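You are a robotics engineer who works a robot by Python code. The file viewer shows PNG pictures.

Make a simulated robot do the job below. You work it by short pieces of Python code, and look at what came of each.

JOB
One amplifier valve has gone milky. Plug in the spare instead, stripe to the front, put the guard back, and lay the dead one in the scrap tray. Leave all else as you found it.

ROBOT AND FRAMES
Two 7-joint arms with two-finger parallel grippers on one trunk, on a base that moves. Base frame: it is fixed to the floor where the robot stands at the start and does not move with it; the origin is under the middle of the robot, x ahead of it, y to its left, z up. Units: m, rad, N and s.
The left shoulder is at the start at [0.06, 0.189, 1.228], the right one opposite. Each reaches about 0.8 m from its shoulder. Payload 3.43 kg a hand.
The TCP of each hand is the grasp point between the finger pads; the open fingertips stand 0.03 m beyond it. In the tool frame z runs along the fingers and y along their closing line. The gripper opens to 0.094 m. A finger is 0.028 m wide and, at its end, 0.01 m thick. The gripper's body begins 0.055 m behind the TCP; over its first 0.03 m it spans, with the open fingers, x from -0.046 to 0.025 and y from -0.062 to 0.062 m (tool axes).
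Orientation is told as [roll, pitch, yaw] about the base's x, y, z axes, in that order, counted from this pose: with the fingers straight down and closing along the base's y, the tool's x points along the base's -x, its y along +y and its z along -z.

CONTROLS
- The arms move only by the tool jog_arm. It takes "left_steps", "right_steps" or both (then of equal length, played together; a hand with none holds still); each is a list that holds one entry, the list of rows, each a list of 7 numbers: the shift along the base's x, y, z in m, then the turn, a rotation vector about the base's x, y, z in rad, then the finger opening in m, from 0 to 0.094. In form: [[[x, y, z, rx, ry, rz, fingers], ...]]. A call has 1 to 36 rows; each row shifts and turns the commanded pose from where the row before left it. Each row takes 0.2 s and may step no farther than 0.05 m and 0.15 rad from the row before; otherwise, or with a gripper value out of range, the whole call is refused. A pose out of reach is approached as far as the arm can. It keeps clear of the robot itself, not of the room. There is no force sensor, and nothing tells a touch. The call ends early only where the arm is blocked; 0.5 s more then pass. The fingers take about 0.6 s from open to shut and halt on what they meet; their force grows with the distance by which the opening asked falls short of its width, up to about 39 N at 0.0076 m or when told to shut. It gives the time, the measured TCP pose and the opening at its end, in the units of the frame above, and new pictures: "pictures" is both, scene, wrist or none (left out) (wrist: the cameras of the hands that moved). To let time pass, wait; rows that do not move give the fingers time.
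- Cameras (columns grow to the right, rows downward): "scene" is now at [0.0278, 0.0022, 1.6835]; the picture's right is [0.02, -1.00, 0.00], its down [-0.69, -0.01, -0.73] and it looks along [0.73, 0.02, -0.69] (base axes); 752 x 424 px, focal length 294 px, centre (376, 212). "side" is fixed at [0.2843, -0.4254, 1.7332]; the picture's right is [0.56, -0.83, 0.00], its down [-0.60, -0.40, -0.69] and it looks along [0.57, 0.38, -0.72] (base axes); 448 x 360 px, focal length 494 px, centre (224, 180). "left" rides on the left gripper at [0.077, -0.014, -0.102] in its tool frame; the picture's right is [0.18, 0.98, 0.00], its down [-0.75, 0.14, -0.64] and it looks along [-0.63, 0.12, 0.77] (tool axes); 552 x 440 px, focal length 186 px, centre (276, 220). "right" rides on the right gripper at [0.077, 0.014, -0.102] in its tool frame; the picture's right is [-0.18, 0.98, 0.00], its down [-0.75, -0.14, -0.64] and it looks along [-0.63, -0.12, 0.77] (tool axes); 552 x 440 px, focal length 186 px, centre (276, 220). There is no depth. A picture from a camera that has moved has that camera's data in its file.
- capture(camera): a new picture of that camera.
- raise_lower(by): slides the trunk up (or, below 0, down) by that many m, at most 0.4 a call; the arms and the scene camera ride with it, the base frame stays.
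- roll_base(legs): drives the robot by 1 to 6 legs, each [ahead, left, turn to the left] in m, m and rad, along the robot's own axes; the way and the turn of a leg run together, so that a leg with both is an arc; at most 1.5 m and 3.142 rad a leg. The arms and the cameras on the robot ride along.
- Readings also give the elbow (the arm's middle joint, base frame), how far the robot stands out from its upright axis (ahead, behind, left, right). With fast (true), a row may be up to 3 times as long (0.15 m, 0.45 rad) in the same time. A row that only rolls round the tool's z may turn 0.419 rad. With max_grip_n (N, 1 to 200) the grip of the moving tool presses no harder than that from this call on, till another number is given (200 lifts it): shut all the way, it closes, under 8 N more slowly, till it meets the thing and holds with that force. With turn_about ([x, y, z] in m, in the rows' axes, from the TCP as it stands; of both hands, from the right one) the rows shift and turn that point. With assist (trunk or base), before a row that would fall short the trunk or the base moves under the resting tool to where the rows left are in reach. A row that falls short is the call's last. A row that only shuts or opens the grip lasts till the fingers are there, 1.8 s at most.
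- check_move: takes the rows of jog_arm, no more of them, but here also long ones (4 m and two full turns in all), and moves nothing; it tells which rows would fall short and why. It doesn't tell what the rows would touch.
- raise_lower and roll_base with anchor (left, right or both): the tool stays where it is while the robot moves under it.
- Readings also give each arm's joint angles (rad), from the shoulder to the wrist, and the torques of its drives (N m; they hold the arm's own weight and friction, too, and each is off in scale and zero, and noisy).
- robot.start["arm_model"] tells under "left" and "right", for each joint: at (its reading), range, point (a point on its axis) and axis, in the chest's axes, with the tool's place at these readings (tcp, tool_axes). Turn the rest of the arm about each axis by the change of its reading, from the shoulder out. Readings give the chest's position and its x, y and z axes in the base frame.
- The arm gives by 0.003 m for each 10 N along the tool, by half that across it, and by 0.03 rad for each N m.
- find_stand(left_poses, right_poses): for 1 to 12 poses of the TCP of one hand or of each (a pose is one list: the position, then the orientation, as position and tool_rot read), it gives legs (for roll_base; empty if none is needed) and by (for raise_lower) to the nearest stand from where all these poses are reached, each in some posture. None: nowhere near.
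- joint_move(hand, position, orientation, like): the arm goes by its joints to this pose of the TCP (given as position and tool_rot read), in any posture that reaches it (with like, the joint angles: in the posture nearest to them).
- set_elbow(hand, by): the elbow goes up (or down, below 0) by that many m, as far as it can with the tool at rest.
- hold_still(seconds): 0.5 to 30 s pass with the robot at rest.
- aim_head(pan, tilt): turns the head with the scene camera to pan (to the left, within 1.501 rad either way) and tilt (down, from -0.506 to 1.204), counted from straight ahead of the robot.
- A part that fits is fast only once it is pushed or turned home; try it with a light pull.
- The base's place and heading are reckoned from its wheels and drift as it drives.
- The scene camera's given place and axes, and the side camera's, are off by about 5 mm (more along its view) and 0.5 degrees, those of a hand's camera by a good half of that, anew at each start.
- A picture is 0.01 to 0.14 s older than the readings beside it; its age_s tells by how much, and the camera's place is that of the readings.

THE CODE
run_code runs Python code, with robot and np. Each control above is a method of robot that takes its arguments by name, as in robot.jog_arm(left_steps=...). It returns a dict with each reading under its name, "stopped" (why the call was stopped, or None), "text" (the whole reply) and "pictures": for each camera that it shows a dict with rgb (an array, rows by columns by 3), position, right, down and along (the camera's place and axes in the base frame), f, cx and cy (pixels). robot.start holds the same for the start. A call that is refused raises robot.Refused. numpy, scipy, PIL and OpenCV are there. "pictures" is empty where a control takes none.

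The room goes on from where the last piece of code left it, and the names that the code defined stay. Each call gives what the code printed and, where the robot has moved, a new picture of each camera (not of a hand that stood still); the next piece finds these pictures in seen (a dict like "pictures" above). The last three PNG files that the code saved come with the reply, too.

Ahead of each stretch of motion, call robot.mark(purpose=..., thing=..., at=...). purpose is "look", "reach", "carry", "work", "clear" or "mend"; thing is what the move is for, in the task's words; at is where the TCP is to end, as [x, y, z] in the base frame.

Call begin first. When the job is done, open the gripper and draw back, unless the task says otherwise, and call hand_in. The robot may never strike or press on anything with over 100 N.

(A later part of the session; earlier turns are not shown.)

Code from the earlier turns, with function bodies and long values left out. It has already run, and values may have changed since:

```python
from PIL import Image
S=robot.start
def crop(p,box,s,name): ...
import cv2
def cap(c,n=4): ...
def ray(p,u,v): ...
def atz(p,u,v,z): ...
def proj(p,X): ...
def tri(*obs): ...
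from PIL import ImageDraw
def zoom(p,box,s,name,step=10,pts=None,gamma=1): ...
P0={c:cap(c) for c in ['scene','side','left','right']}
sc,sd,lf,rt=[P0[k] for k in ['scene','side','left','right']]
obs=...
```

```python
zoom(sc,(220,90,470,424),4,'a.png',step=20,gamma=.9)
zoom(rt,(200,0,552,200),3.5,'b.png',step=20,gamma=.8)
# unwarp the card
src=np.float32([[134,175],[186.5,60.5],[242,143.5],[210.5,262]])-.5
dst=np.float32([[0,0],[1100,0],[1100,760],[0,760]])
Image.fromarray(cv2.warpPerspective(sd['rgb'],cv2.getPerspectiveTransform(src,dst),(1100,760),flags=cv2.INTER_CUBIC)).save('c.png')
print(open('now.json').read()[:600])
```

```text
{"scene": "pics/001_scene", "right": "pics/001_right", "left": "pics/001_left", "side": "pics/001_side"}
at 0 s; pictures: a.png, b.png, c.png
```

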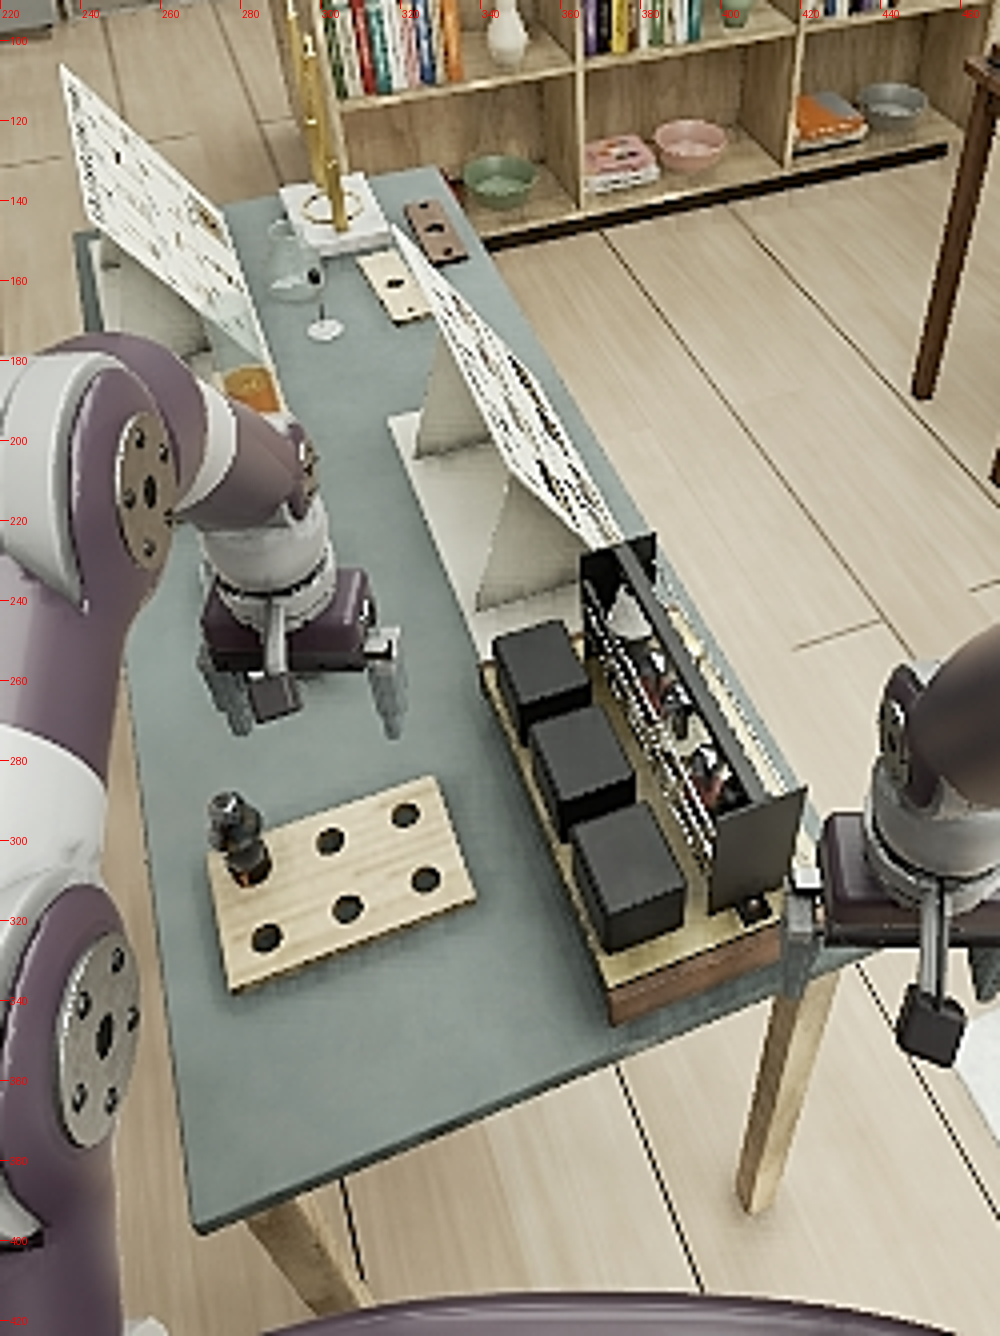

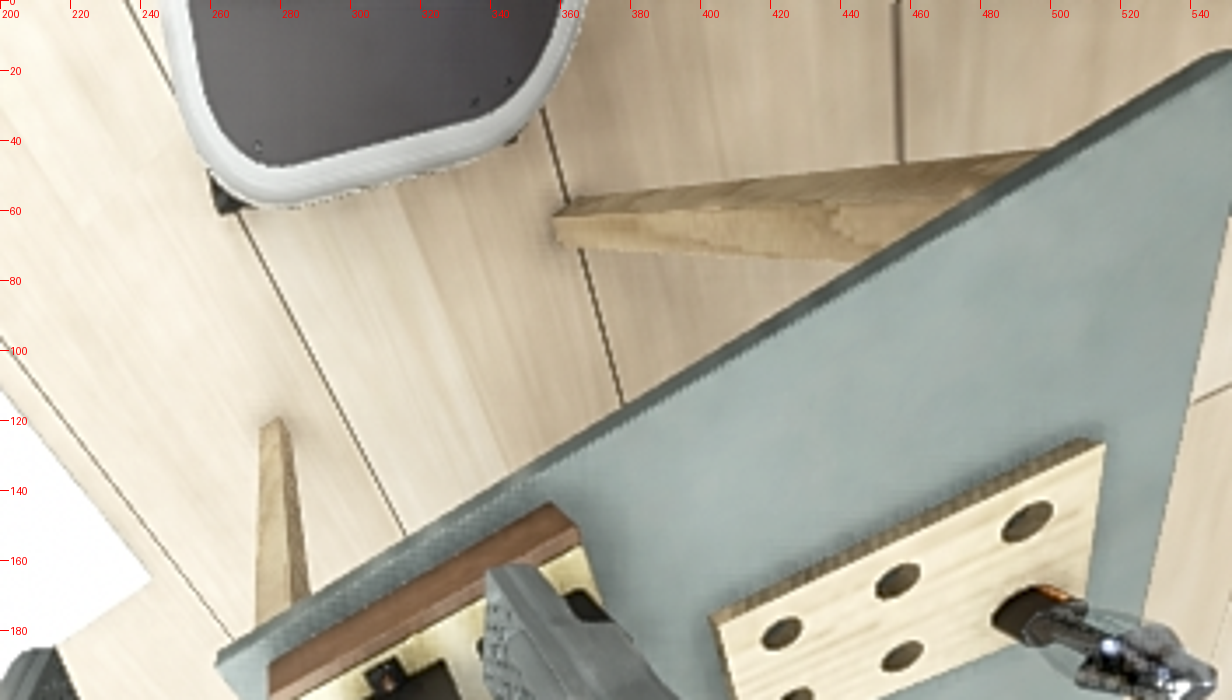

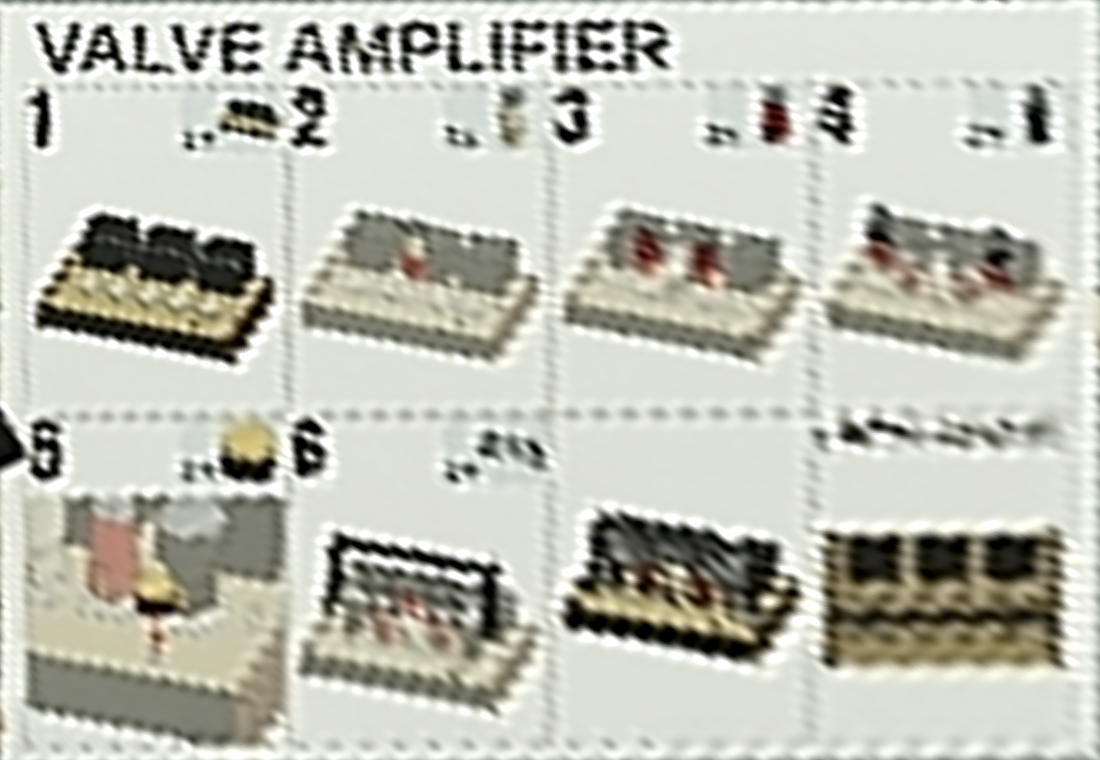

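```python
th=np.radians(23.3); A=np.array([np.cos(th),np.sin(th),0]);B=np.array([-np.sin(th),np.cos(th),0]);Z=np.array([0,0,1.])
def st(X): X=np.asarray(X); return np.array([X@A,X@B,X[2]]).round(4)
def W(s,t,z): return s*A+t*B+z*Z
print('table NL',st(atz(sc,220+196/4,90+1225/4,.755)),'NR',st(atz(rt,200+218/3.5,662/3.5,.755)),'FR',st(atz(sc,220+436/4,90+168/4,.755)))
print('leg L',st(atz(rt,200+562/3.5,228/3.5,0)),'leg R',st(atz(rt,200+275/3.5,425/3.5,0)),st(atz(sc,220+755/4,90+1208/4,0)))
for z in (0.1,0.2,0.3): print('base front',z,atz(rt,200+290/3.5,208/3.5,z).round(3),atz(rt,200+500/3.5,152/3.5,z).round(3),atz(rt,200+170/3.5,40/3.5,z).round(3),atz(rt,200+585/3.5,10/3.5,z).round(3))
for z in (1.2,1.3,1.4): print('chest front',atz(sc,380,413,z).round(3))
X,e=tri((sc,220+510/4,90+468/4),(sd,134,175));print('card top near',st(X),e)
X,e=tri((sc,220+392/4,90+226/4),(sd,186.5,60.5));print('card top far',st(X),e)
print('card bottom near',st(atz(sd,210.5,262,.76)))
X,e=tri((sc,320+186/8,210+320/8),(sd,80+282/8,210+217/8));print('trafo1 far back',st(X),e)
X,e=tri((sc,320+380/8,210+402/8),(sd,80+420/8,210+490/8));print('trafo1 near front',st(X),e)
X,e=tri((sc,320+545/8,210+258/8),(sd,80+1018/8,210+378/8));print('amp far front',st(X),e)
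X,e=tri((sd,49.3,208.7),(rt,400+692/8,140+720/8));print('tray NL',st(X),e)
X,e=tri((sd,93,215.7),(rt,400+312/8,140+843/8));print('tray NR',st(X),e)
X,e=tri((sd,115.7,166.3),(rt,400+352/8,140+1065/8));print('tray FR',st(X),e)
X,e=tri((sd,76.2,161.3),(rt,400+672/8,140+975/8));print('tray FL',st(X),e)
for k,o in obs.items(): print(k,st(tri(*[(P0[c],*uv) for c,uv in o.items()])[0]))
from scipy.spatial.transform import Rotation as Ro
R0=np.diag([-1.,1,-1])
def rpy2R(r): return Ro.from_euler('xyz',r).as_matrix()@R0
def R2rpy(R): return Ro.from_matrix(R@R0.T).as_euler('xyz')
AM=S['arm_model']
def fk(h,q,full=False):
    m=AM[h]; R=np.eye(3); t=np.zeros(3); pts=[]
    for i in range(7):
        ax=np.array(m['axis'][i]);ax=ax/np.linalg.norm(ax);p=np.array(m['point'][i])
        pts.append(R@p+t)
        Ri=Ro.from_rotvec(ax*(q[i]-m['at'][i])).as_matrix()
        t=R@(p-Ri@p)+t; R=R@Ri
    T=R@np.array(m['tcp'])+t; RT=R@np.array(m['tool_axes']).T
    return (T,RT,pts) if full else (T,RT)
print(fk('left',np.zeros(7),True))
```

```text
table NL [0.3601 0.1751 0.755 ] NR [ 0.3541 -0.3796  0.755 ] FR [ 1.7495 -0.3795  0.755 ]
leg L [ 0.401   0.1222 -0.    ] leg R [ 0.385  -0.3413  0.    ] [ 0.3848 -0.3336  0.    ]
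base front 0.1 [ 0.231 -0.097  0.1  ] [0.228 0.157 0.1  ] [ 0.068 -0.205  0.1  ] [0.13  0.242 0.1  ]
base front 0.2 [ 0.233 -0.1    0.2  ] [0.229 0.13  0.2  ] [ 0.085 -0.198  0.2  ] [0.141 0.208 0.2  ]
base front 0.3 [ 0.234 -0.103  0.3  ] [0.231 0.103 0.3  ] [ 0.101 -0.191  0.3  ] [0.151 0.173 0.3  ]
chest front [ 1.33e-01 -1.00e-03  1.20e+00]
chest front [ 0.111 -0.     1.3  ]
chest front [0.089 0.    1.4  ]
card top near [ 0.7473 -0.1961  1.011 ] [array([-0.2, -0.4]), array([0. , 0.8])]
card top far [ 1.1844 -0.2005  1.0029] [array([-0.2, -0.4]), array([0. , 0.8])]
card bottom near [ 0.7368 -0.3518  0.76  ]
trafo1 far back [ 0.6905 -0.1516  0.8661] [array([-0.2, -0.3]), array([-0. ,  0.6])]
trafo1 near front [ 0.614  -0.2154  0.8671] [array([-0.1, -0.1]), array([-0. ,  0.3])]
amp far front [ 0.7301 -0.346   0.7827] [array([-0.3, -0.6]), array([-0. ,  1.2])]
tray NL [0.809  0.0804 0.7774] [array([-0.6, -0.2]), array([-0.8,  0.1])]
tray NR [ 0.8073 -0.0375  0.7774] [array([-0.3, -0.1]), array([-0.3,  0. ])]
tray FR [ 0.9846 -0.0358  0.7776] [array([-0.2, -0.1]), array([-0.2, -0. ])]
tray FL [0.9834 0.0793 0.778 ] [array([-0.6, -0.2]), array([-0.7,  0. ])]
N1 [0.5398 0.0889 0.7707]
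N2 [0.5413 0.0222 0.7713]
N3 [ 0.541  -0.0443  0.7733]
F2 [0.6084 0.0228 0.7702]
F3 [ 0.6076 -0.0437  0.772 ]
NL [0.5097 0.1226 0.7716]
NR [ 0.5108 -0.0792  0.7736]
FR [ 0.639  -0.078   0.7712]
sparetip [0.6068 0.0915 0.8723]
(array([0.05697266, 0.18848853, 0.79355375]), array([[ 1.00000102e+00,  1.38682832e-04, -1.66605274e-03],
       [-1.39499398e-04,  9.99999985e-01, -2.25709961e-04],
       [ 1.66602125e-03,  2.25940778e-04,  1.00000103e+00]]), [array([ 0.0583,  0.1886, -0.0995]), array([0.05810131, 0.18860301, 0.0005    ]), array([0.05786117, 0.18856301, 0.15929988]), array([0.092315  , 0.18855795, 0.31814289]), array([0.057543  , 0.18856529, 0.40466669]), array([0.05726225, 0.18847858, 0.58855354]), array([0.05710056, 0.18844602, 0.65855363])])
at 0 s; pictures: none, as the robot has not moved
```

```python
from scipy.optimize import least_squares
def toolR(yaw,tilt=0,roll=0):
    # yaw: heading of the hand (deg); tilt: fingers swung forward (deg); roll about tool z
    return Ro.from_euler('z',yaw,degrees=True).as_matrix()@Ro.from_euler('y',-tilt,degrees=True).as_matrix()@R0@Ro.from_euler('z',roll,degrees=True).as_matrix()
def ik(h,T,R,q0,margin=0.05):
    rg=np.array(AM[h]['range']);lo,hi=rg[:,0]+margin,rg[:,1]-margin
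    q0=np.clip(q0,lo+1e-3,hi-1e-3)
    def f(q):
        t,r=fk(h,q); return np.r_[(t-T)*10,Ro.from_matrix(r@R.T).as_rotvec(),0.003*(q-q0)]
    s=least_squares(f,q0,bounds=(lo,hi),max_nfev=60); return s.x,np.linalg.norm(s.fun[:6])
def reach(h,T,R,stand,q0=None):
    x,y,hd,dz=stand; Rb=Ro.from_euler('z',hd,degrees=True).as_matrix()
    if q0 is None:q0=np.array(AM[h]['at'])
    return ik(h,Rb.T@(T-np.array([x,y,1.2277+dz])),Rb.T@R,q0)
Y=23.3
poses=[('guard','right',W(.551,-.273,.935),toolR(Y)),('guard up','right',W(.551,-.273,1.07),toolR(Y)),('guard up t15','right',W(.551,-.273,1.07),toolR(Y,15)),
('valve','left',W(.66,-.274,.86),toolR(Y)),('valve up','left',W(.66,-.274,.98),toolR(Y)),('F3','left',W(.608,-.044,.83),toolR(Y)),('spare','left',W(.607,.09,.83),toolR(Y-90)),
('regrasp','left',W(.6,-.044,.84),toolR(Y,50)),('lay','left',W(.86,.02,.79),toolR(Y,40))]
for s_,t_,hd,dz in [(.10,-.2,0,0),(.11,-.2,10,0),(.11,-.18,5,0)]:
    p=W(s_,t_,0); print('stand',p.round(3),hd,dz)
    for n,h,T,R in poses:
        q,e=reach(h,T,R,(p[0],p[1],hd,dz)); print('  ',n,q.round(2),round(e,3))
pl=lambda T,R:list(map(float,np.r_[T,R2rpy(R)]))
r=robot.find_stand(left_poses=[pl(T,R) for n,h,T,R in poses if h=='left'],right_poses=[pl(T,R) for n,h,T,R in poses if h=='right' and n!='guard up t15']);print(r['text'])
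```

```text
stand [ 0.171 -0.144  0.   ] 0 0
   guard [-0.66  0.96  0.34  1.17  0.    0.68  0.26] 0.0
   guard up [-0.66  0.73  0.21  1.3   0.    0.91  0.26] 0.0
   guard up t15 [-0.69  0.49  0.44  1.44 -0.14  0.53  0.4 ] 0.0
   valve [-0.07  1.18  0.28  1.1   0.    0.58  0.48] 0.0
   valve up [-0.07  0.88  0.27  1.27  0.    0.73  0.48] 0.0
   F3 [ 0.42  0.97  0.54  1.43 -0.    0.2  -0.01] 0.0
   spare [ 0.76  1.03  0.48  1.36 -0.    0.28 -1.92] 0.0
   regrasp [ 0.43  0.85  1.1   1.46 -0.02 -1.14 -0.01] 0.0
   lay [ 0.55  1.85 -0.18  0.79 -1.46 -0.09  1.35] 0.001
stand [ 0.18 -0.14  0.  ] 10 0
   guard [-0.52  0.8   0.46  1.33  0.    0.54  0.28] 0.0
   guard up [-0.52  0.52  0.38  1.42  0.    0.81  0.28] 0.0
   guard up t15 [-0.55  0.34  0.53  1.58 -0.19  0.45  0.48] 0.0
   valve [-0.27  1.29  0.19  0.97  0.    0.69  0.5 ] 0.0
   valve up [-0.26  0.98  0.2   1.15  0.    0.81  0.5 ] 0.0
   F3 [ 0.2   1.01  0.5   1.37 -0.    0.26  0.04] 0.0
   spare [ 0.53  1.05  0.46  1.32 -0.    0.31 -1.86] 0.0
   regrasp [ 0.17  0.87  1.05  1.44  0.05 -1.09  0.01] 0.0
   lay [ 0.33  1.97 -0.19  0.5  -2.77 -0.17  2.7 ] 0.001
stand [ 0.172 -0.122  0.   ] 5 0
   guard [-0.55  0.84  0.43  1.29  0.    0.58  0.23] 0.0
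   guard up [-0.55  0.57  0.36  1.38  0.    0.84  0.23] 0.0
   guard up t15 [-0.58  0.38  0.5   1.55 -0.15  0.46  0.39] 0.0
   valve [-0.21  1.26  0.22  1.01  0.    0.66  0.53] 0.0
   valve up [-0.21  0.95  0.22  1.18  0.    0.79  0.53] 0.0
   F3 [ 0.25  0.98  0.53  1.41 -0.    0.22  0.07] 0.0
   spare [ 0.6   1.01  0.5   1.38 -0.    0.26 -1.85] 0.0
   regrasp [ 0.21  0.86  1.09  1.46  0.1  -1.13  0.03] 0.0
   lay [ 0.4   1.86 -0.19  0.79 -1.32 -0.05  1.26] 0.001
legs: [[0.225, 0.0, 0.0], [0.0, 0.0, -0.262]]
by: 0.0
at 0 s; pictures: scene, side
```

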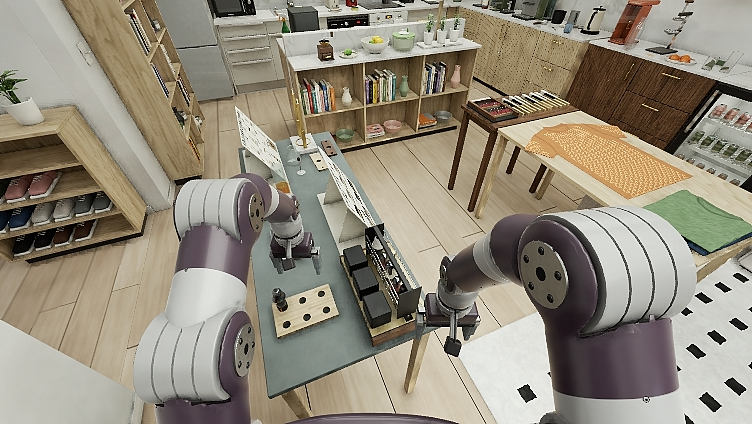

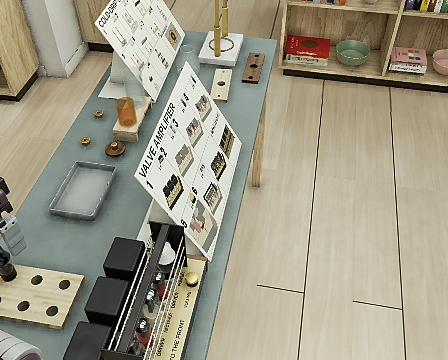

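```python
robot.mark(purpose="reach",thing="guard",at=[0.511,-0.237,1.068])
r=robot.roll_base(legs=[[0.192,-0.092,0.0]],anchor="left")
print(r['text'])
```

```text
time: 4.7
left_position: [0.5085, 0.2202, 1.0372]
left_tool_rot: [0.001, 0.003, 0.003]
left_width: 0.094
left_joint angles: [0.438, 0.159, 0.529, 2.094, 0.0, 0.361, -0.44]
left_joint torques: [-0.64, -8.5, -8.26, -1.67, -0.26, 0.14, 0.22]
left_elbow: [0.3905, 0.1657, 1.4859]
right_position: [0.516, -0.2307, 1.0678]
right_tool_rot: [-0.001, 0.002, 0.001]
right_width: 0.094
right_joint angles: [-0.173, -0.047, 0.635, 2.086, 0.0, 0.469, 0.173]
right_joint torques: [0.04, -9.98, -10.08, -4.22, 0.02, 0.1, -0.02]
right_elbow: [0.3636, -0.2603, 1.4982]
trunk travel left (down, up): [-0.8, 0.19]
robot x, y, heading: [0.1974, -0.092, 0.005]
stands out: [0.368, 0.26, 0.37, 0.265]
chest position: [0.1961, -0.089, 1.2281]
chest axes: [[1.0, 0.0031, -0.0016], [-0.0031, 1.0, 0.0], [0.0016, 0.0, 1.0]]
head pan, tilt: [0.021, 0.756]
at 5 s; pictures: scene, right, left, side
```

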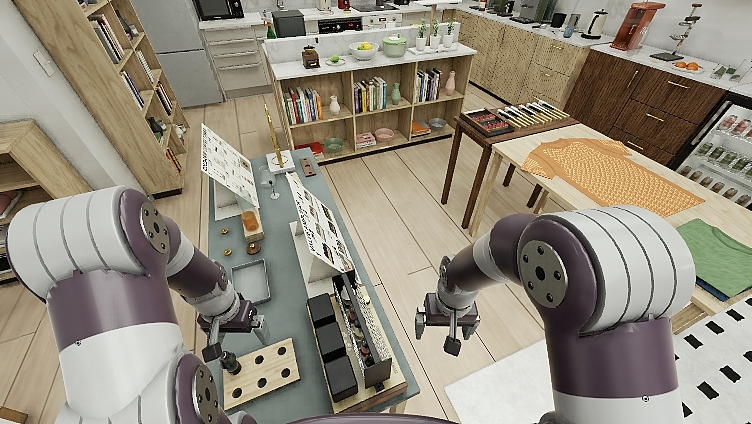

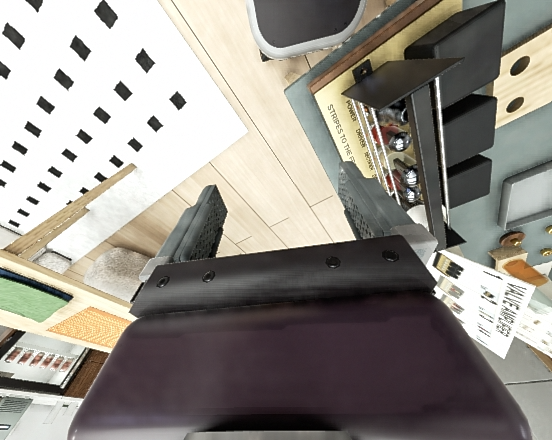

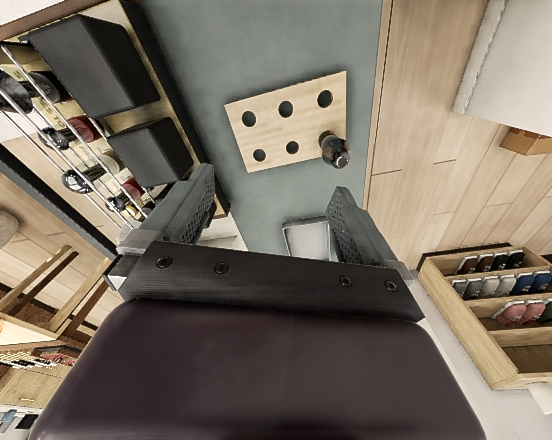

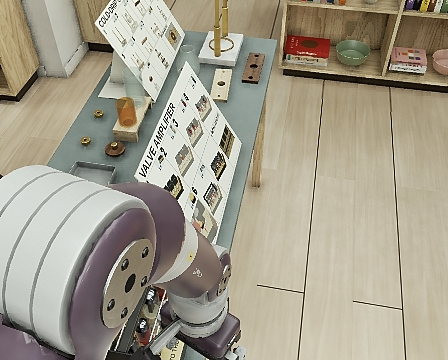

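```python
R1=r
P1={c:cap(c) for c in ['scene','side','left','right']}
zoom(P1['scene'],(295,262,420,418),8,'a.png',gamma=.7)
zoom(P1['right'],(300,0,520,270),5,'b.png',gamma=.7)
zoom(P1['left'],(210,55,370,185),7,'c.png',gamma=.8)
```

```text
at 5 s; pictures: a.png, b.png, c.png
```

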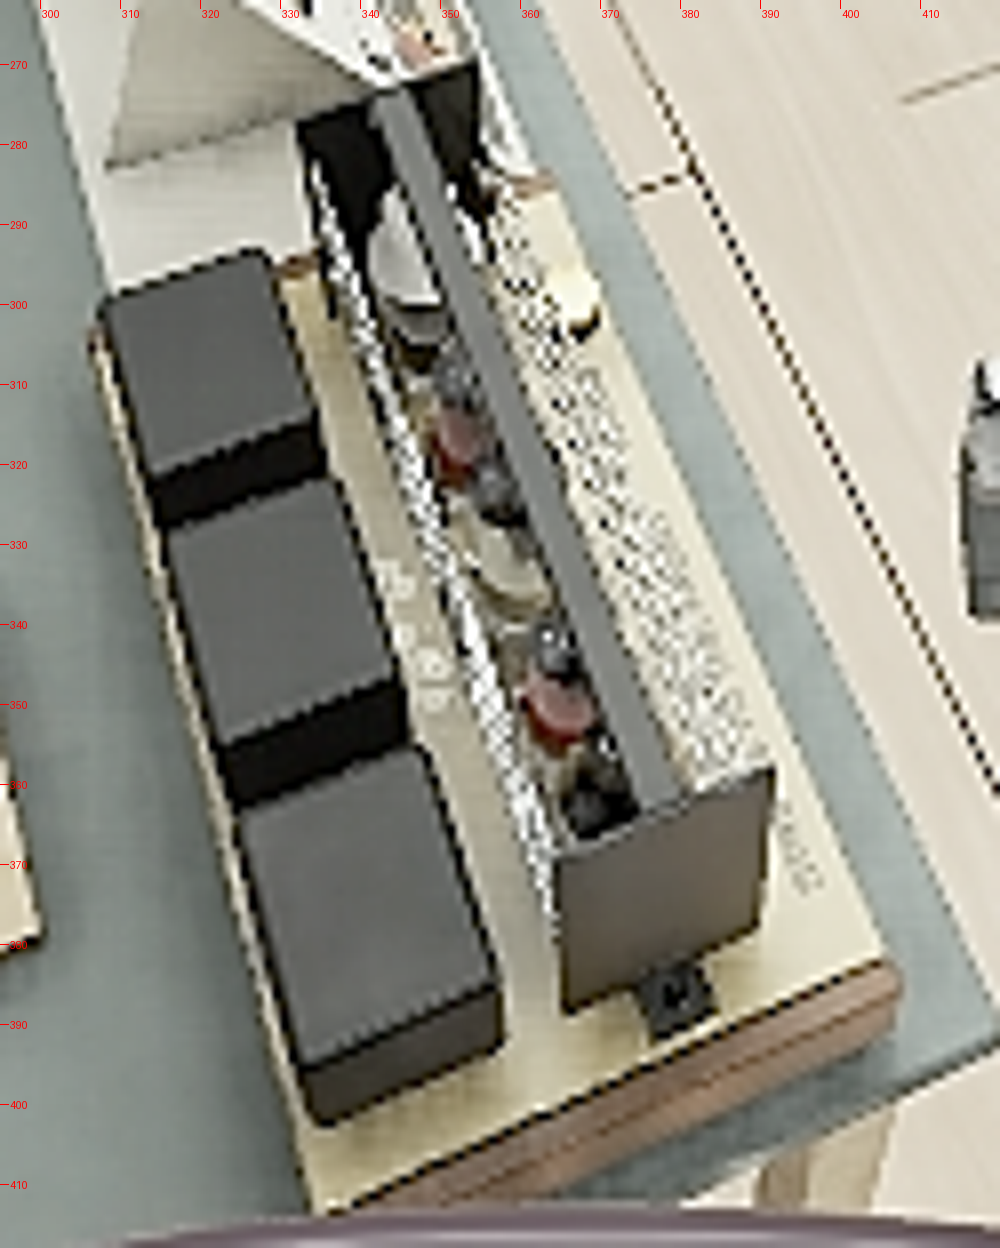

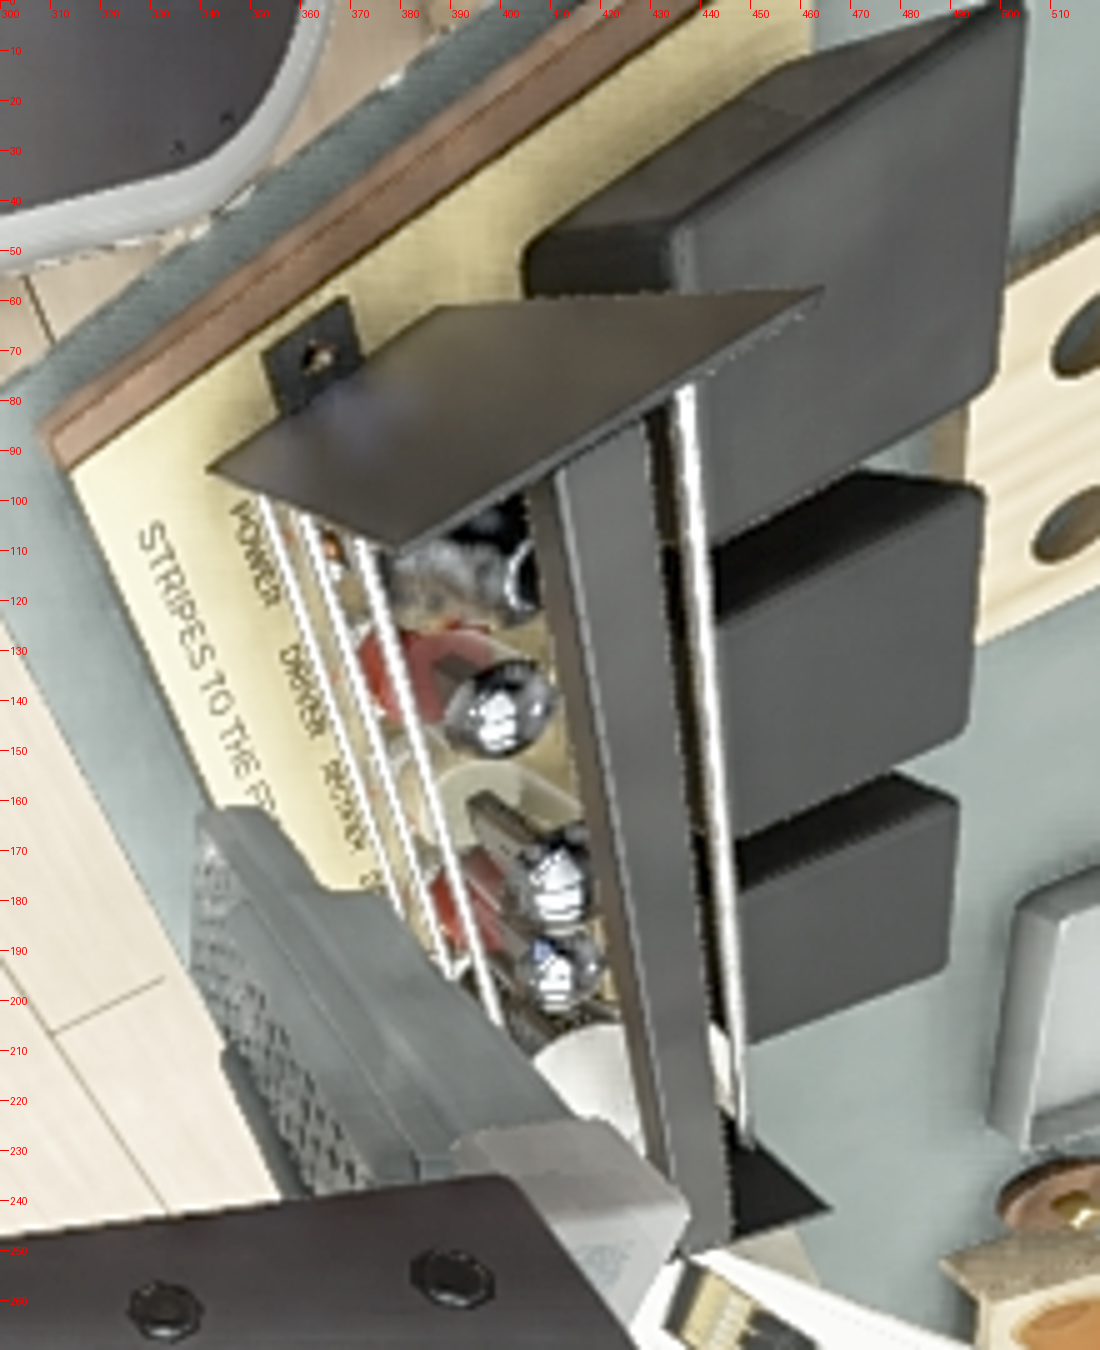

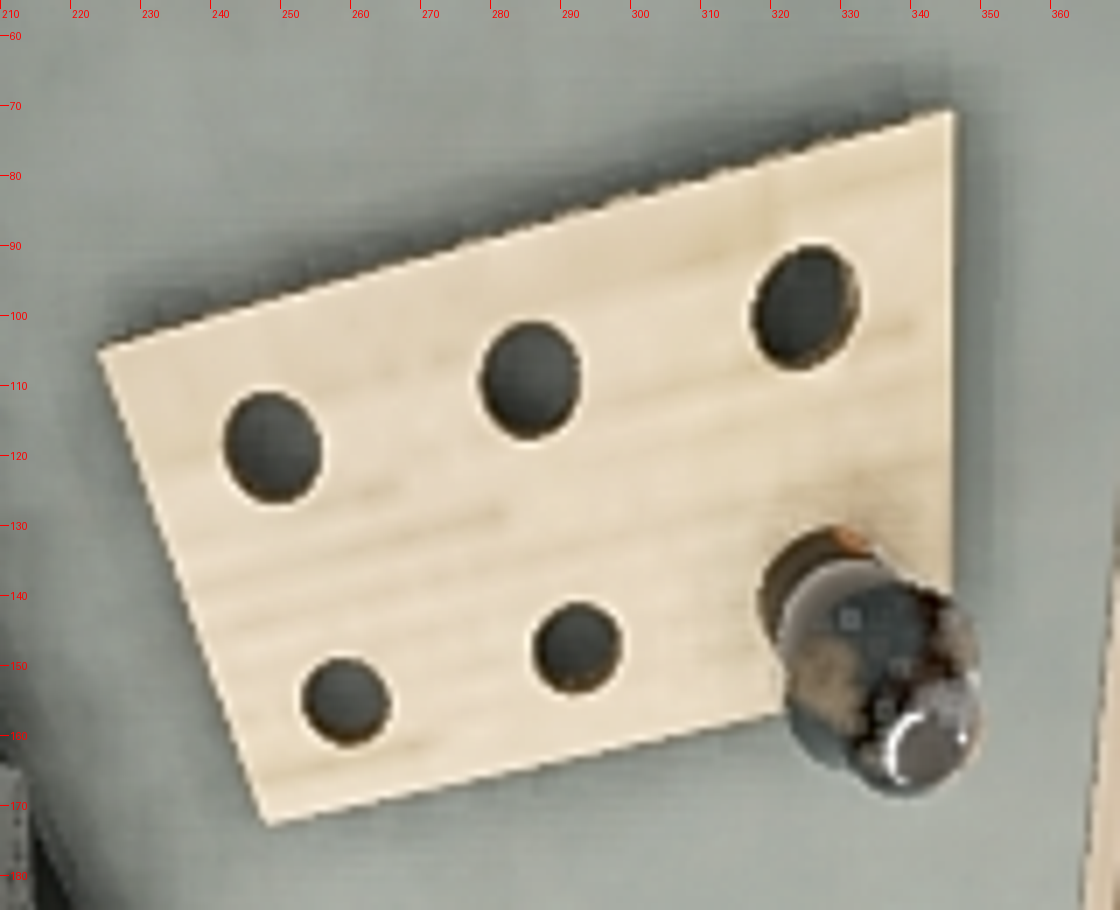

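```python
zoom(P1['scene'],(205,325,315,420),10,'a.png',gamma=.8)
zoom(P1['scene'],(215,240,305,320),10,'b.png',gamma=.8)
zoom(P1['right'],(480,30,552,260),6,'c.png',gamma=.8)
```

```text
at 5 s; pictures: a.png, b.png, c.png
```

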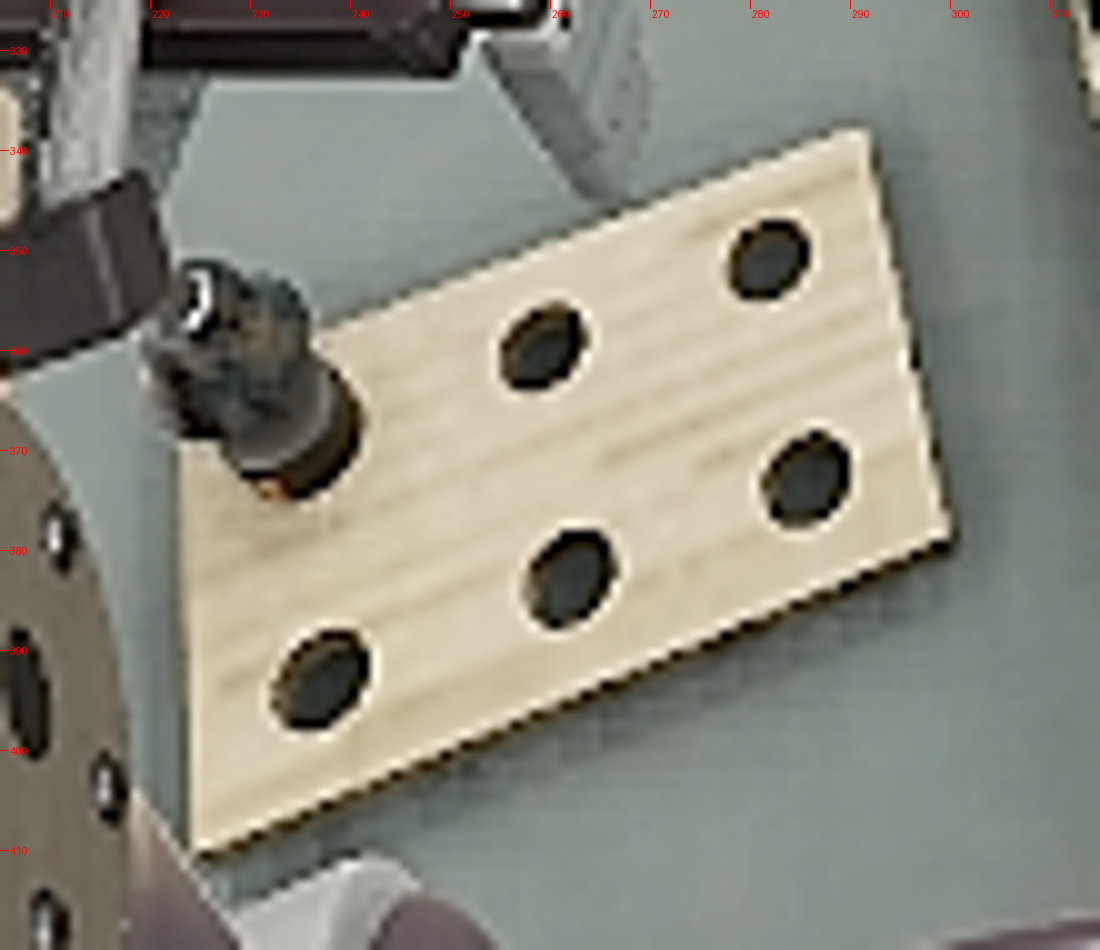

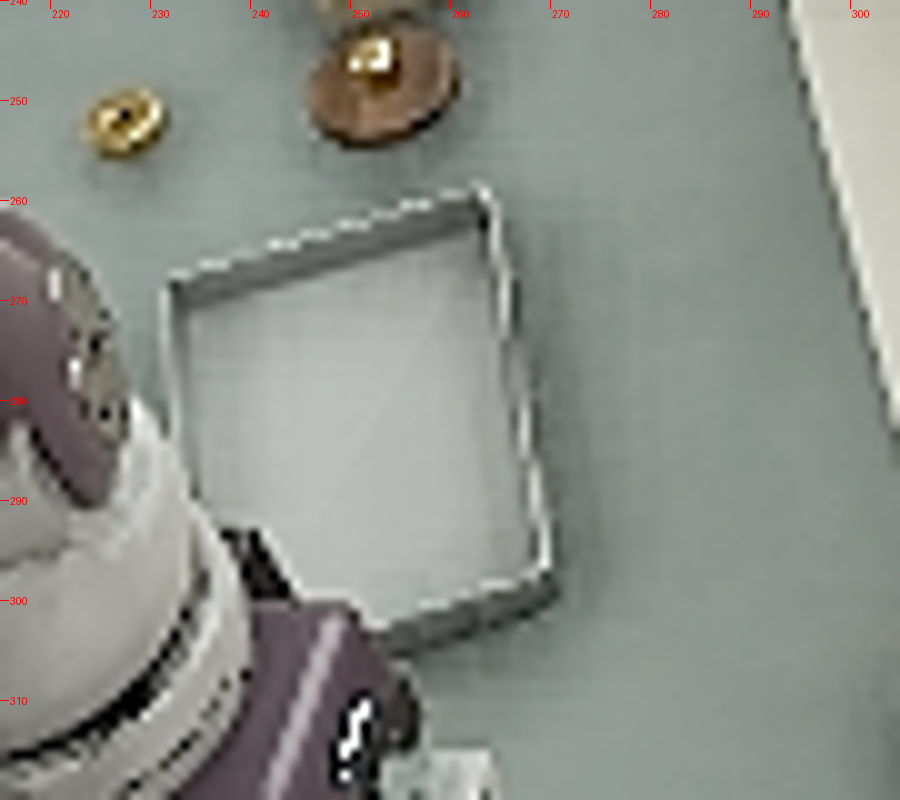

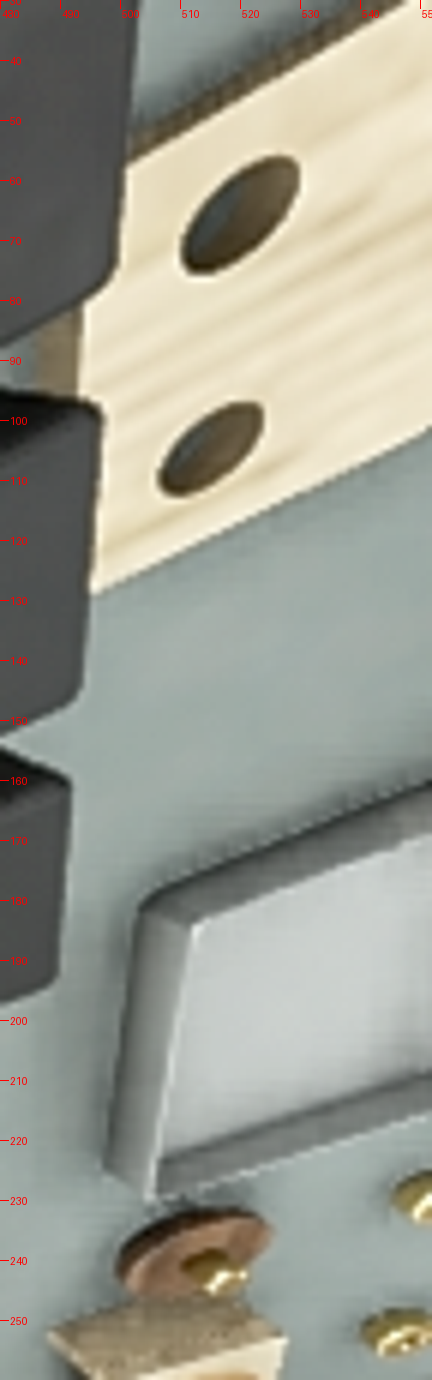

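```python
V={}  # view name -> (picture, camera, stand)
for c in P0: V[c+'0']=(P0[c],c,0)
for c in ['scene','left','right']: V[c+'1']=(P1[c],c,1)
OB=[]
for k,o in obs.items():
    if k!='sparetip':
        for c,uv in o.items(): OB.append((k,c+'0',*uv))
def add(view,d):
    for k,uv in d.items(): OB.append((k,view,*uv))
add('scene0',dict(gFTL=(365,229.1),gFTR=(384,222.9),gNTL=(399.5,294.6),gNTR=(422,286.9),gNBL=(397.25,318.75)))
add('side0',dict(gFTL=(149.1,221.3),gFTR=(184.1,226.6),gNTL=(100.75,349.6),tNL=(49.3,208.7),tNR=(93,215.7),tFR=(115.7,166.3),tFL=(76.2,161.3)))
add('right0',dict(gNBL=(326.25,188.25),gNBR=(298.75,203),gNTL=(343,234.25),tNL=(486.5,230),tNR=(439,245.4),tFR=(444,273.1),tFL=(484,261.9)))
add('scene1',dict(gFTL=(332,277.1),gFTR=(354.6,269.4),gNTL=(364.5,368.6),gNTR=(392,357.75),gNBL=(365.6,388.9),gNBR=(390,378),
  N1=(237.1,393),N2=(262,382.9),N3=(285.6,372.9),F2=(259.3,359.7),F3=(281.9,350.9),NL=(224,410.5),NR=(300.3,378),FR=(291.5,337.3),tNR=(269.7,296.7),tFR=(263.6,258.3),tFL=(231.2,267.8)))
add('right1',dict(gNTL=(465.2,57.2),gNTR=(379.6,109.6),gNBL=(388,61.2),gNBR=(341,93.6),gFTL=(466.8,242),N3=(520,66),F3=(515.2,104.9),tNR=(512.2,184),tFR=(504.8,230)))
add('left1',dict(N1=(325,98.9),N2=(285.9,109.3),N3=(249,118.9),F2=(292.5,147.5),F3=(259.5,155.3),NL=(346.3,70.4),NR=(223.6,105.3),FR=(248.1,173)))
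CN=['scene','side','left','right']
CAL={c:np.zeros(6) for c in CN}; ODO=np.zeros(3)
def corr(p,c,stand=1,cal=None,odo=None):
    cal=CAL[c] if cal is None else cal; odo=ODO if odo is None else odo
    M=np.stack([p['right'],p['down'],p['along']],1); u,_,vt=np.linalg.svd(M); M=u@vt
    pos=p['position']+M@cal[:3]; M=M@Ro.from_rotvec(cal[3:]).as_matrix()
    if stand==0 or c=='side':
        Rz=Ro.from_euler('z',odo[2]).as_matrix(); pos=Rz@pos+np.r_[odo[:2],0]; M=Rz@M
    q=dict(p); q.update(position=pos,right=M[:,0],down=M[:,1],along=M[:,2]); return q
def bundle(show=True):
    global ODO,PT
    names=sorted({o[0] for o in OB}); names=[n for n in names if sum(o[0]==n for o in OB)>1]
    X0=np.array([tri(*[(corr(*V[v]),u,w) for k,v,u,w in OB if k==n])[0] for n in names])
    vn=list(V)
    def f(x,ret=False):
        cal={c:x[6*i:6*i+6] for i,c in enumerate(CN)}; odo=x[24:27]
        nz=x[27:27+6*len(vn)].reshape(-1,6); X=dict(zip(names,x[27+6*len(vn):].reshape(-1,3)))
        cams={v:corr(V[v][0],V[v][1],V[v][2],cal[V[v][1]]+nz[i],odo) for i,v in enumerate(vn)}
        res=[(proj(cams[v],X[k])-[u,w]) for k,v,u,w in OB if k in X]
        if ret: return cal,odo,X,res
        pr=[cal[c]/np.r_[[.004]*3,[.007]*3]/(1 if c in('scene','side') else .6) for c in CN]+[odo/[.005,.005,.005],(nz/np.r_[[.0004]*3,[.0012]*3]).ravel()]
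        for grp in PLANES:
            g=[X[k][2] for k in grp if k in X]; pr.append((np.array(g)-np.mean(g))/.0003)
        for a,b in VERT:
            if a in X and b in X: pr.append((X[a]-X[b])[:2]/.0004)
        return np.concatenate([np.concatenate(res)/.35]+pr)
    x0=np.r_[np.concatenate([CAL[c] for c in CN]),ODO,np.zeros(6*len(vn)),X0.ravel()]
    s=least_squares(f,x0,loss='soft_l1',f_scale=2,x_scale=.002,max_nfev=25)
    cal,ODO,PT,res=f(s.x,True); CAL.update(cal)
    if show:
        for c in CN: print(c,(CAL[c][:3]*1000).round(1),np.degrees(CAL[c][3:]).round(2))
        print('odo',ODO.round(4),'rms',np.sqrt(np.mean(np.square(res))).round(2))
        print([(o[0],o[1],e.round(1).tolist()) for o,e in zip([o for o in OB if o[0] in PT],res) if np.abs(e).max()>.9])
        for k in PT: print(k,PT[k].round(4),st(PT[k]))
PLANES=[['N1','N2','N3','F2','F3','NL','NR','FR'],['gFTL','gFTR','gNTL','gNTR'],['gNBL','gNBR'],['tNL','tNR','tFR','tFL']]
VERT=[('gNTL','gNBL'),('gNTR','gNBR')]
bundle()
```

```text
scene [ 1.7 -2.  -1.5] [0.04 0.37 0.04]
side [-2.7  2.4 -0.2] [ 0.04 -0.05 -0.24]
left [ 0.6 -1.   0.9] [ 0.02 -0.02  0.01]
right [-0.1  1.7  0.2] [ 0.02  0.01 -0.08]
odo [-0.001   0.0006  0.0025] rms 0.26
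[('gNBR', 'right0', [-1.0, 0.1]), ('gNTL', 'right0', [1.9, 0.1]), ('gNTL', 'scene1', [-0.1, 1.0])]
F2 [0.545  0.2583 0.7767] [0.6027 0.0217 0.7767]
F3 [0.5714 0.1983 0.7767] [ 0.6032 -0.0439  0.7767]
FR [0.613  0.1792 0.7766] [ 0.6339 -0.0779  0.7766]
N1 [0.4583 0.2918 0.7766] [0.5364 0.0867 0.7766]
N2 [0.4848 0.2319 0.7766] [0.537  0.0212 0.7766]
N3 [0.5114 0.1718 0.7767] [ 0.5377 -0.0444  0.7767]
NL [0.4176 0.3106 0.7766] [0.5064 0.1201 0.7766]
NR [0.4982 0.1281 0.7766] [ 0.5082 -0.0794  0.7766]
gFTL [0.7125 0.0476 0.9601] [ 0.6732 -0.2381  0.9601]
gFTR [ 0.7412 -0.0173  0.9601] [ 0.674  -0.3091  0.9601]
gNBL [ 0.4638 -0.0597  0.8187] [ 0.4023 -0.2383  0.8187]
gNBR [ 0.4913 -0.124   0.8186] [ 0.4022 -0.3082  0.8186]
gNTL [ 0.4634 -0.0597  0.9603] [ 0.402  -0.2381  0.9603]
gNTR [ 0.4911 -0.124   0.96  ] [ 0.402  -0.3082  0.96  ]
tFL [0.8607 0.4573 0.7851] [0.9714 0.0795 0.7851]
tFR [0.9066 0.3522 0.7851] [ 0.972  -0.0351  0.7851]
tNL [0.7012 0.388  0.7851] [0.7974 0.079  0.7851]
tNR [0.7459 0.2815 0.7851] [ 0.7964 -0.0365  0.7851]
at 5 s; pictures: none, as the robot has not moved
```

```python
def C(v): return corr(*V[v])
def onplane(p,u,v,n,d):
    r_=ray(p,u,v); return p['position']+r_*(d-p['position']@n)/(r_@n)
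r1,s1,l1,sd0,s0=C('right1'),C('scene1'),C('left1'),C('side0'),C('scene0')
print('bar top edges',st(atz(r1,411,94,.96)),st(atz(r1,428.6,84.4,.96)),st(atz(r1,446,240,.96)),st(atz(r1,433,230,.96)))
print('bar side bottom',st(onplane(r1,405.4,100,B,-.281)))
for nm,uv in [('rod1',(375,120)),('rod2',(365,120)),('rod3',(358.5,120))]: print(nm,st(onplane(r1,*uv,B,-.305)))
print('rect top',st(onplane(r1,414,180,B,-.2733)),'driver top',st(onplane(r1,414,196,B,-.2733)),st(onplane(r1,402,144,B,-.2733)))
print('milky tip',st(onplane(sd0,166.9,241.9,B,-.2733)),st(onplane(sd0,159,273,B,-.2733)),st(onplane(sd0,151,289,B,-.2733)))
X,e=tri((s0,220+510/4,90+468/4),(sd0,134,175));print('card top near',st(X),e)
print('card bottom near',st(atz(sd0,210.5,262,.765)))
X,e=tri((s1,295+318/8,262+412/8),(sd0,80+420/8,210+490/8),(r1,300+740/5,890/5));print('trafo1 near front',st(X),e)
X,e=tri((s1,295+100/8,262+300/8),(sd0,80+282/8,210+217/8));print('trafo1 far back',st(X),e)
print('spare tip',[st(tri((l1,341.6,162),(C('right0'),544,194.5),(s1,223.5,355))[0])])
def pose(h,r=None):
    r=LAST if r is None else r
    return np.array(r[h+'_position']),rpy2R(r[h+'_tool_rot'])
from scipy.spatial.transform import Slerp
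def plan(T0,Rm0,w0,wps,vmax=.04,wmax=.12,blend=.03,ease=True,nmin=2):
    """rows through waypoints (T,R,width) with rounded corners and eased ends"""
    Ts=[np.array(T0,float)]+[np.array(w[0],float) for w in wps]; Rs=[Rm0]+[w[1] for w in wps]; Ws=[w0]+[w[2] for w in wps]
    L=[max(np.linalg.norm(Ts[i+1]-Ts[i])/vmax,Ro.from_matrix(Rs[i+1]@Rs[i].T).magnitude()/wmax,1e-3) for i in range(len(wps))]
    cum=np.r_[0,np.cumsum(L)]; tot=cum[-1]
    sl=Slerp(cum,Ro.from_matrix(np.array(Rs)))
    def at(u):
        k=min(blend/vmax,u,tot-u)
        us=np.clip(u+np.linspace(-k,k,9),0,tot)
        T=np.stack([np.interp(us,cum,np.array(Ts)[:,j]) for j in range(3)],1).mean(0)
        return T,sl(us).mean().as_matrix(),float(np.interp(u,cum,Ws))
    n=max(nmin,int(np.ceil(tot+(1.5 if ease else 0))))
    sp=np.ones(n)
    if ease and n>=3: sp[0]=.5; sp[-1]=.35; sp[-2]=.7
    us=np.cumsum(sp)/sp.sum()*tot
    rows=[];Tp,Rp=Ts[0],Rs[0]
    for u in us:
        T,Rm,w=at(min(u,tot)); rows.append([*map(float,T-Tp),*map(float,Ro.from_matrix(Rm@Rp.T).as_rotvec()),float(np.clip(w,0,.094))]);Tp,Rp=T,Rm
    return rows
LAST=R1
CMD={h:[*pose(h),.094] for h in('left','right')}
def go(h,wps,check=False,pictures=None,grip=None,**kw):
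    global LAST
    rows=plan(*CMD[h],wps,**kw)
    if check: print(len(rows),'rows',robot.check_move(**{h+'_steps':[rows]})['text']); return rows
    a={h+'_steps':[rows]}
    if grip: a['max_grip_n']=grip
    LAST=robot.jog_arm(**a); CMD[h]=[np.array(wps[-1][0],float),wps[-1][1],wps[-1][2]]
    rep(h); return LAST
def rep(h):
    T,Rm=pose(h); print(h,'t',LAST['time'],'stopped',LAST['stopped'],'st',st(T),'err mm',(st(T-CMD[h][0])*1000).round(1),'rot err deg',np.degrees(Ro.from_matrix(Rm@CMD[h][1].T).as_rotvec()).round(2),'w',LAST[h+'_width'],'q',LAST[h+'_joint angles'],'tq',LAST[h+'_joint torques'])
G=W(.5378,-.2733,0)
rows=go('right',[(G+1.025*Z,toolR(Y),.04)],check=True)
rows=go('right',[(G+1.025*Z,toolR(Y),.04),(G+.965*Z,toolR(Y),.04),(G+1.085*Z,toolR(Y),.04),(W(.46,-.52,1.085),toolR(Y),.04)],check=True)
```

```text
bar top edges [ 0.4052 -0.2804  0.96  ] [ 0.4061 -0.2657  0.96  ] [ 0.6504 -0.266   0.96  ] [ 0.6139 -0.2812  0.96  ]
bar side bottom [ 0.4121 -0.281   0.949 ]
rod1 [ 0.4234 -0.305   0.9266]
rod2 [ 0.4333 -0.305   0.8863]
rod3 [ 0.4416 -0.305   0.8522]
rect top [ 0.5474 -0.2733  0.9118] driver top [ 0.5914 -0.2733  0.8995] [ 0.4882 -0.2733  0.8983]
milky tip [ 0.6638 -0.2733  0.9135] [ 0.5997 -0.2733  0.8959] [ 0.5515 -0.2733  0.9145]
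card top near [ 0.7296 -0.1973  1.0272] [array([-0.1, -0.2]), array([0. , 0.4])]
card bottom near [ 0.7311 -0.3474  0.765 ]
trafo1 near front [ 0.5977 -0.2176  0.8883] [array([-0.2,  0.5]), array([-0.3,  0.2]), array([-0.6,  1.3])]
trafo1 far back [ 0.6732 -0.1552  0.8879] [array([0., 0.]), array([ 0., -0.])]
spare tip [array([0.6019, 0.0891, 0.8762])]
7 rows every row is in reach
18 rows every row is in reach
at 5 s; pictures: scene, side
```

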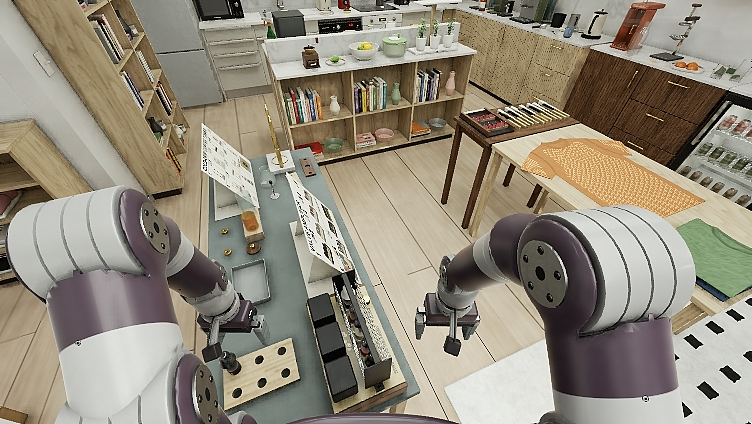

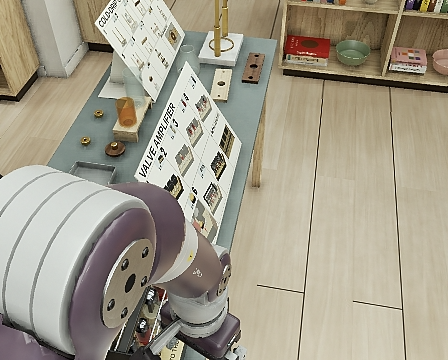

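```python
robot.mark(purpose="reach",thing="guard",at=list(map(float,G+.962*Z)))
go('right',[(G+1.005*Z,toolR(Y),.04)])
p=cap('right'); V['right2']=(p,'right',1)
r2=C('right2')
bar=[W(s,t,.96) for s in np.arange(.402,.68,.03) for t in(-.2808,-.2658)]+[PT[k] for k in PT if k[0]=='g']
zoom(r2,(150,0,420,270),4.5,'a.png',pts=bar,gamma=.7)
```

```text
right t 7.1 stopped None st [ 0.5344 -0.2723  1.0052] err mm [-3.4  1.   0.2] rot err deg [ 0.   0.  -0.1] w 0.0398 q [-0.606, 0.524, 0.527, 1.487, 0.002, 0.602, 0.202] tq [0.13, -19.57, -12.35, -4.76, 0.04, 0.06, -0.01]
at 7 s; pictures: scene, right, side, a.png
```

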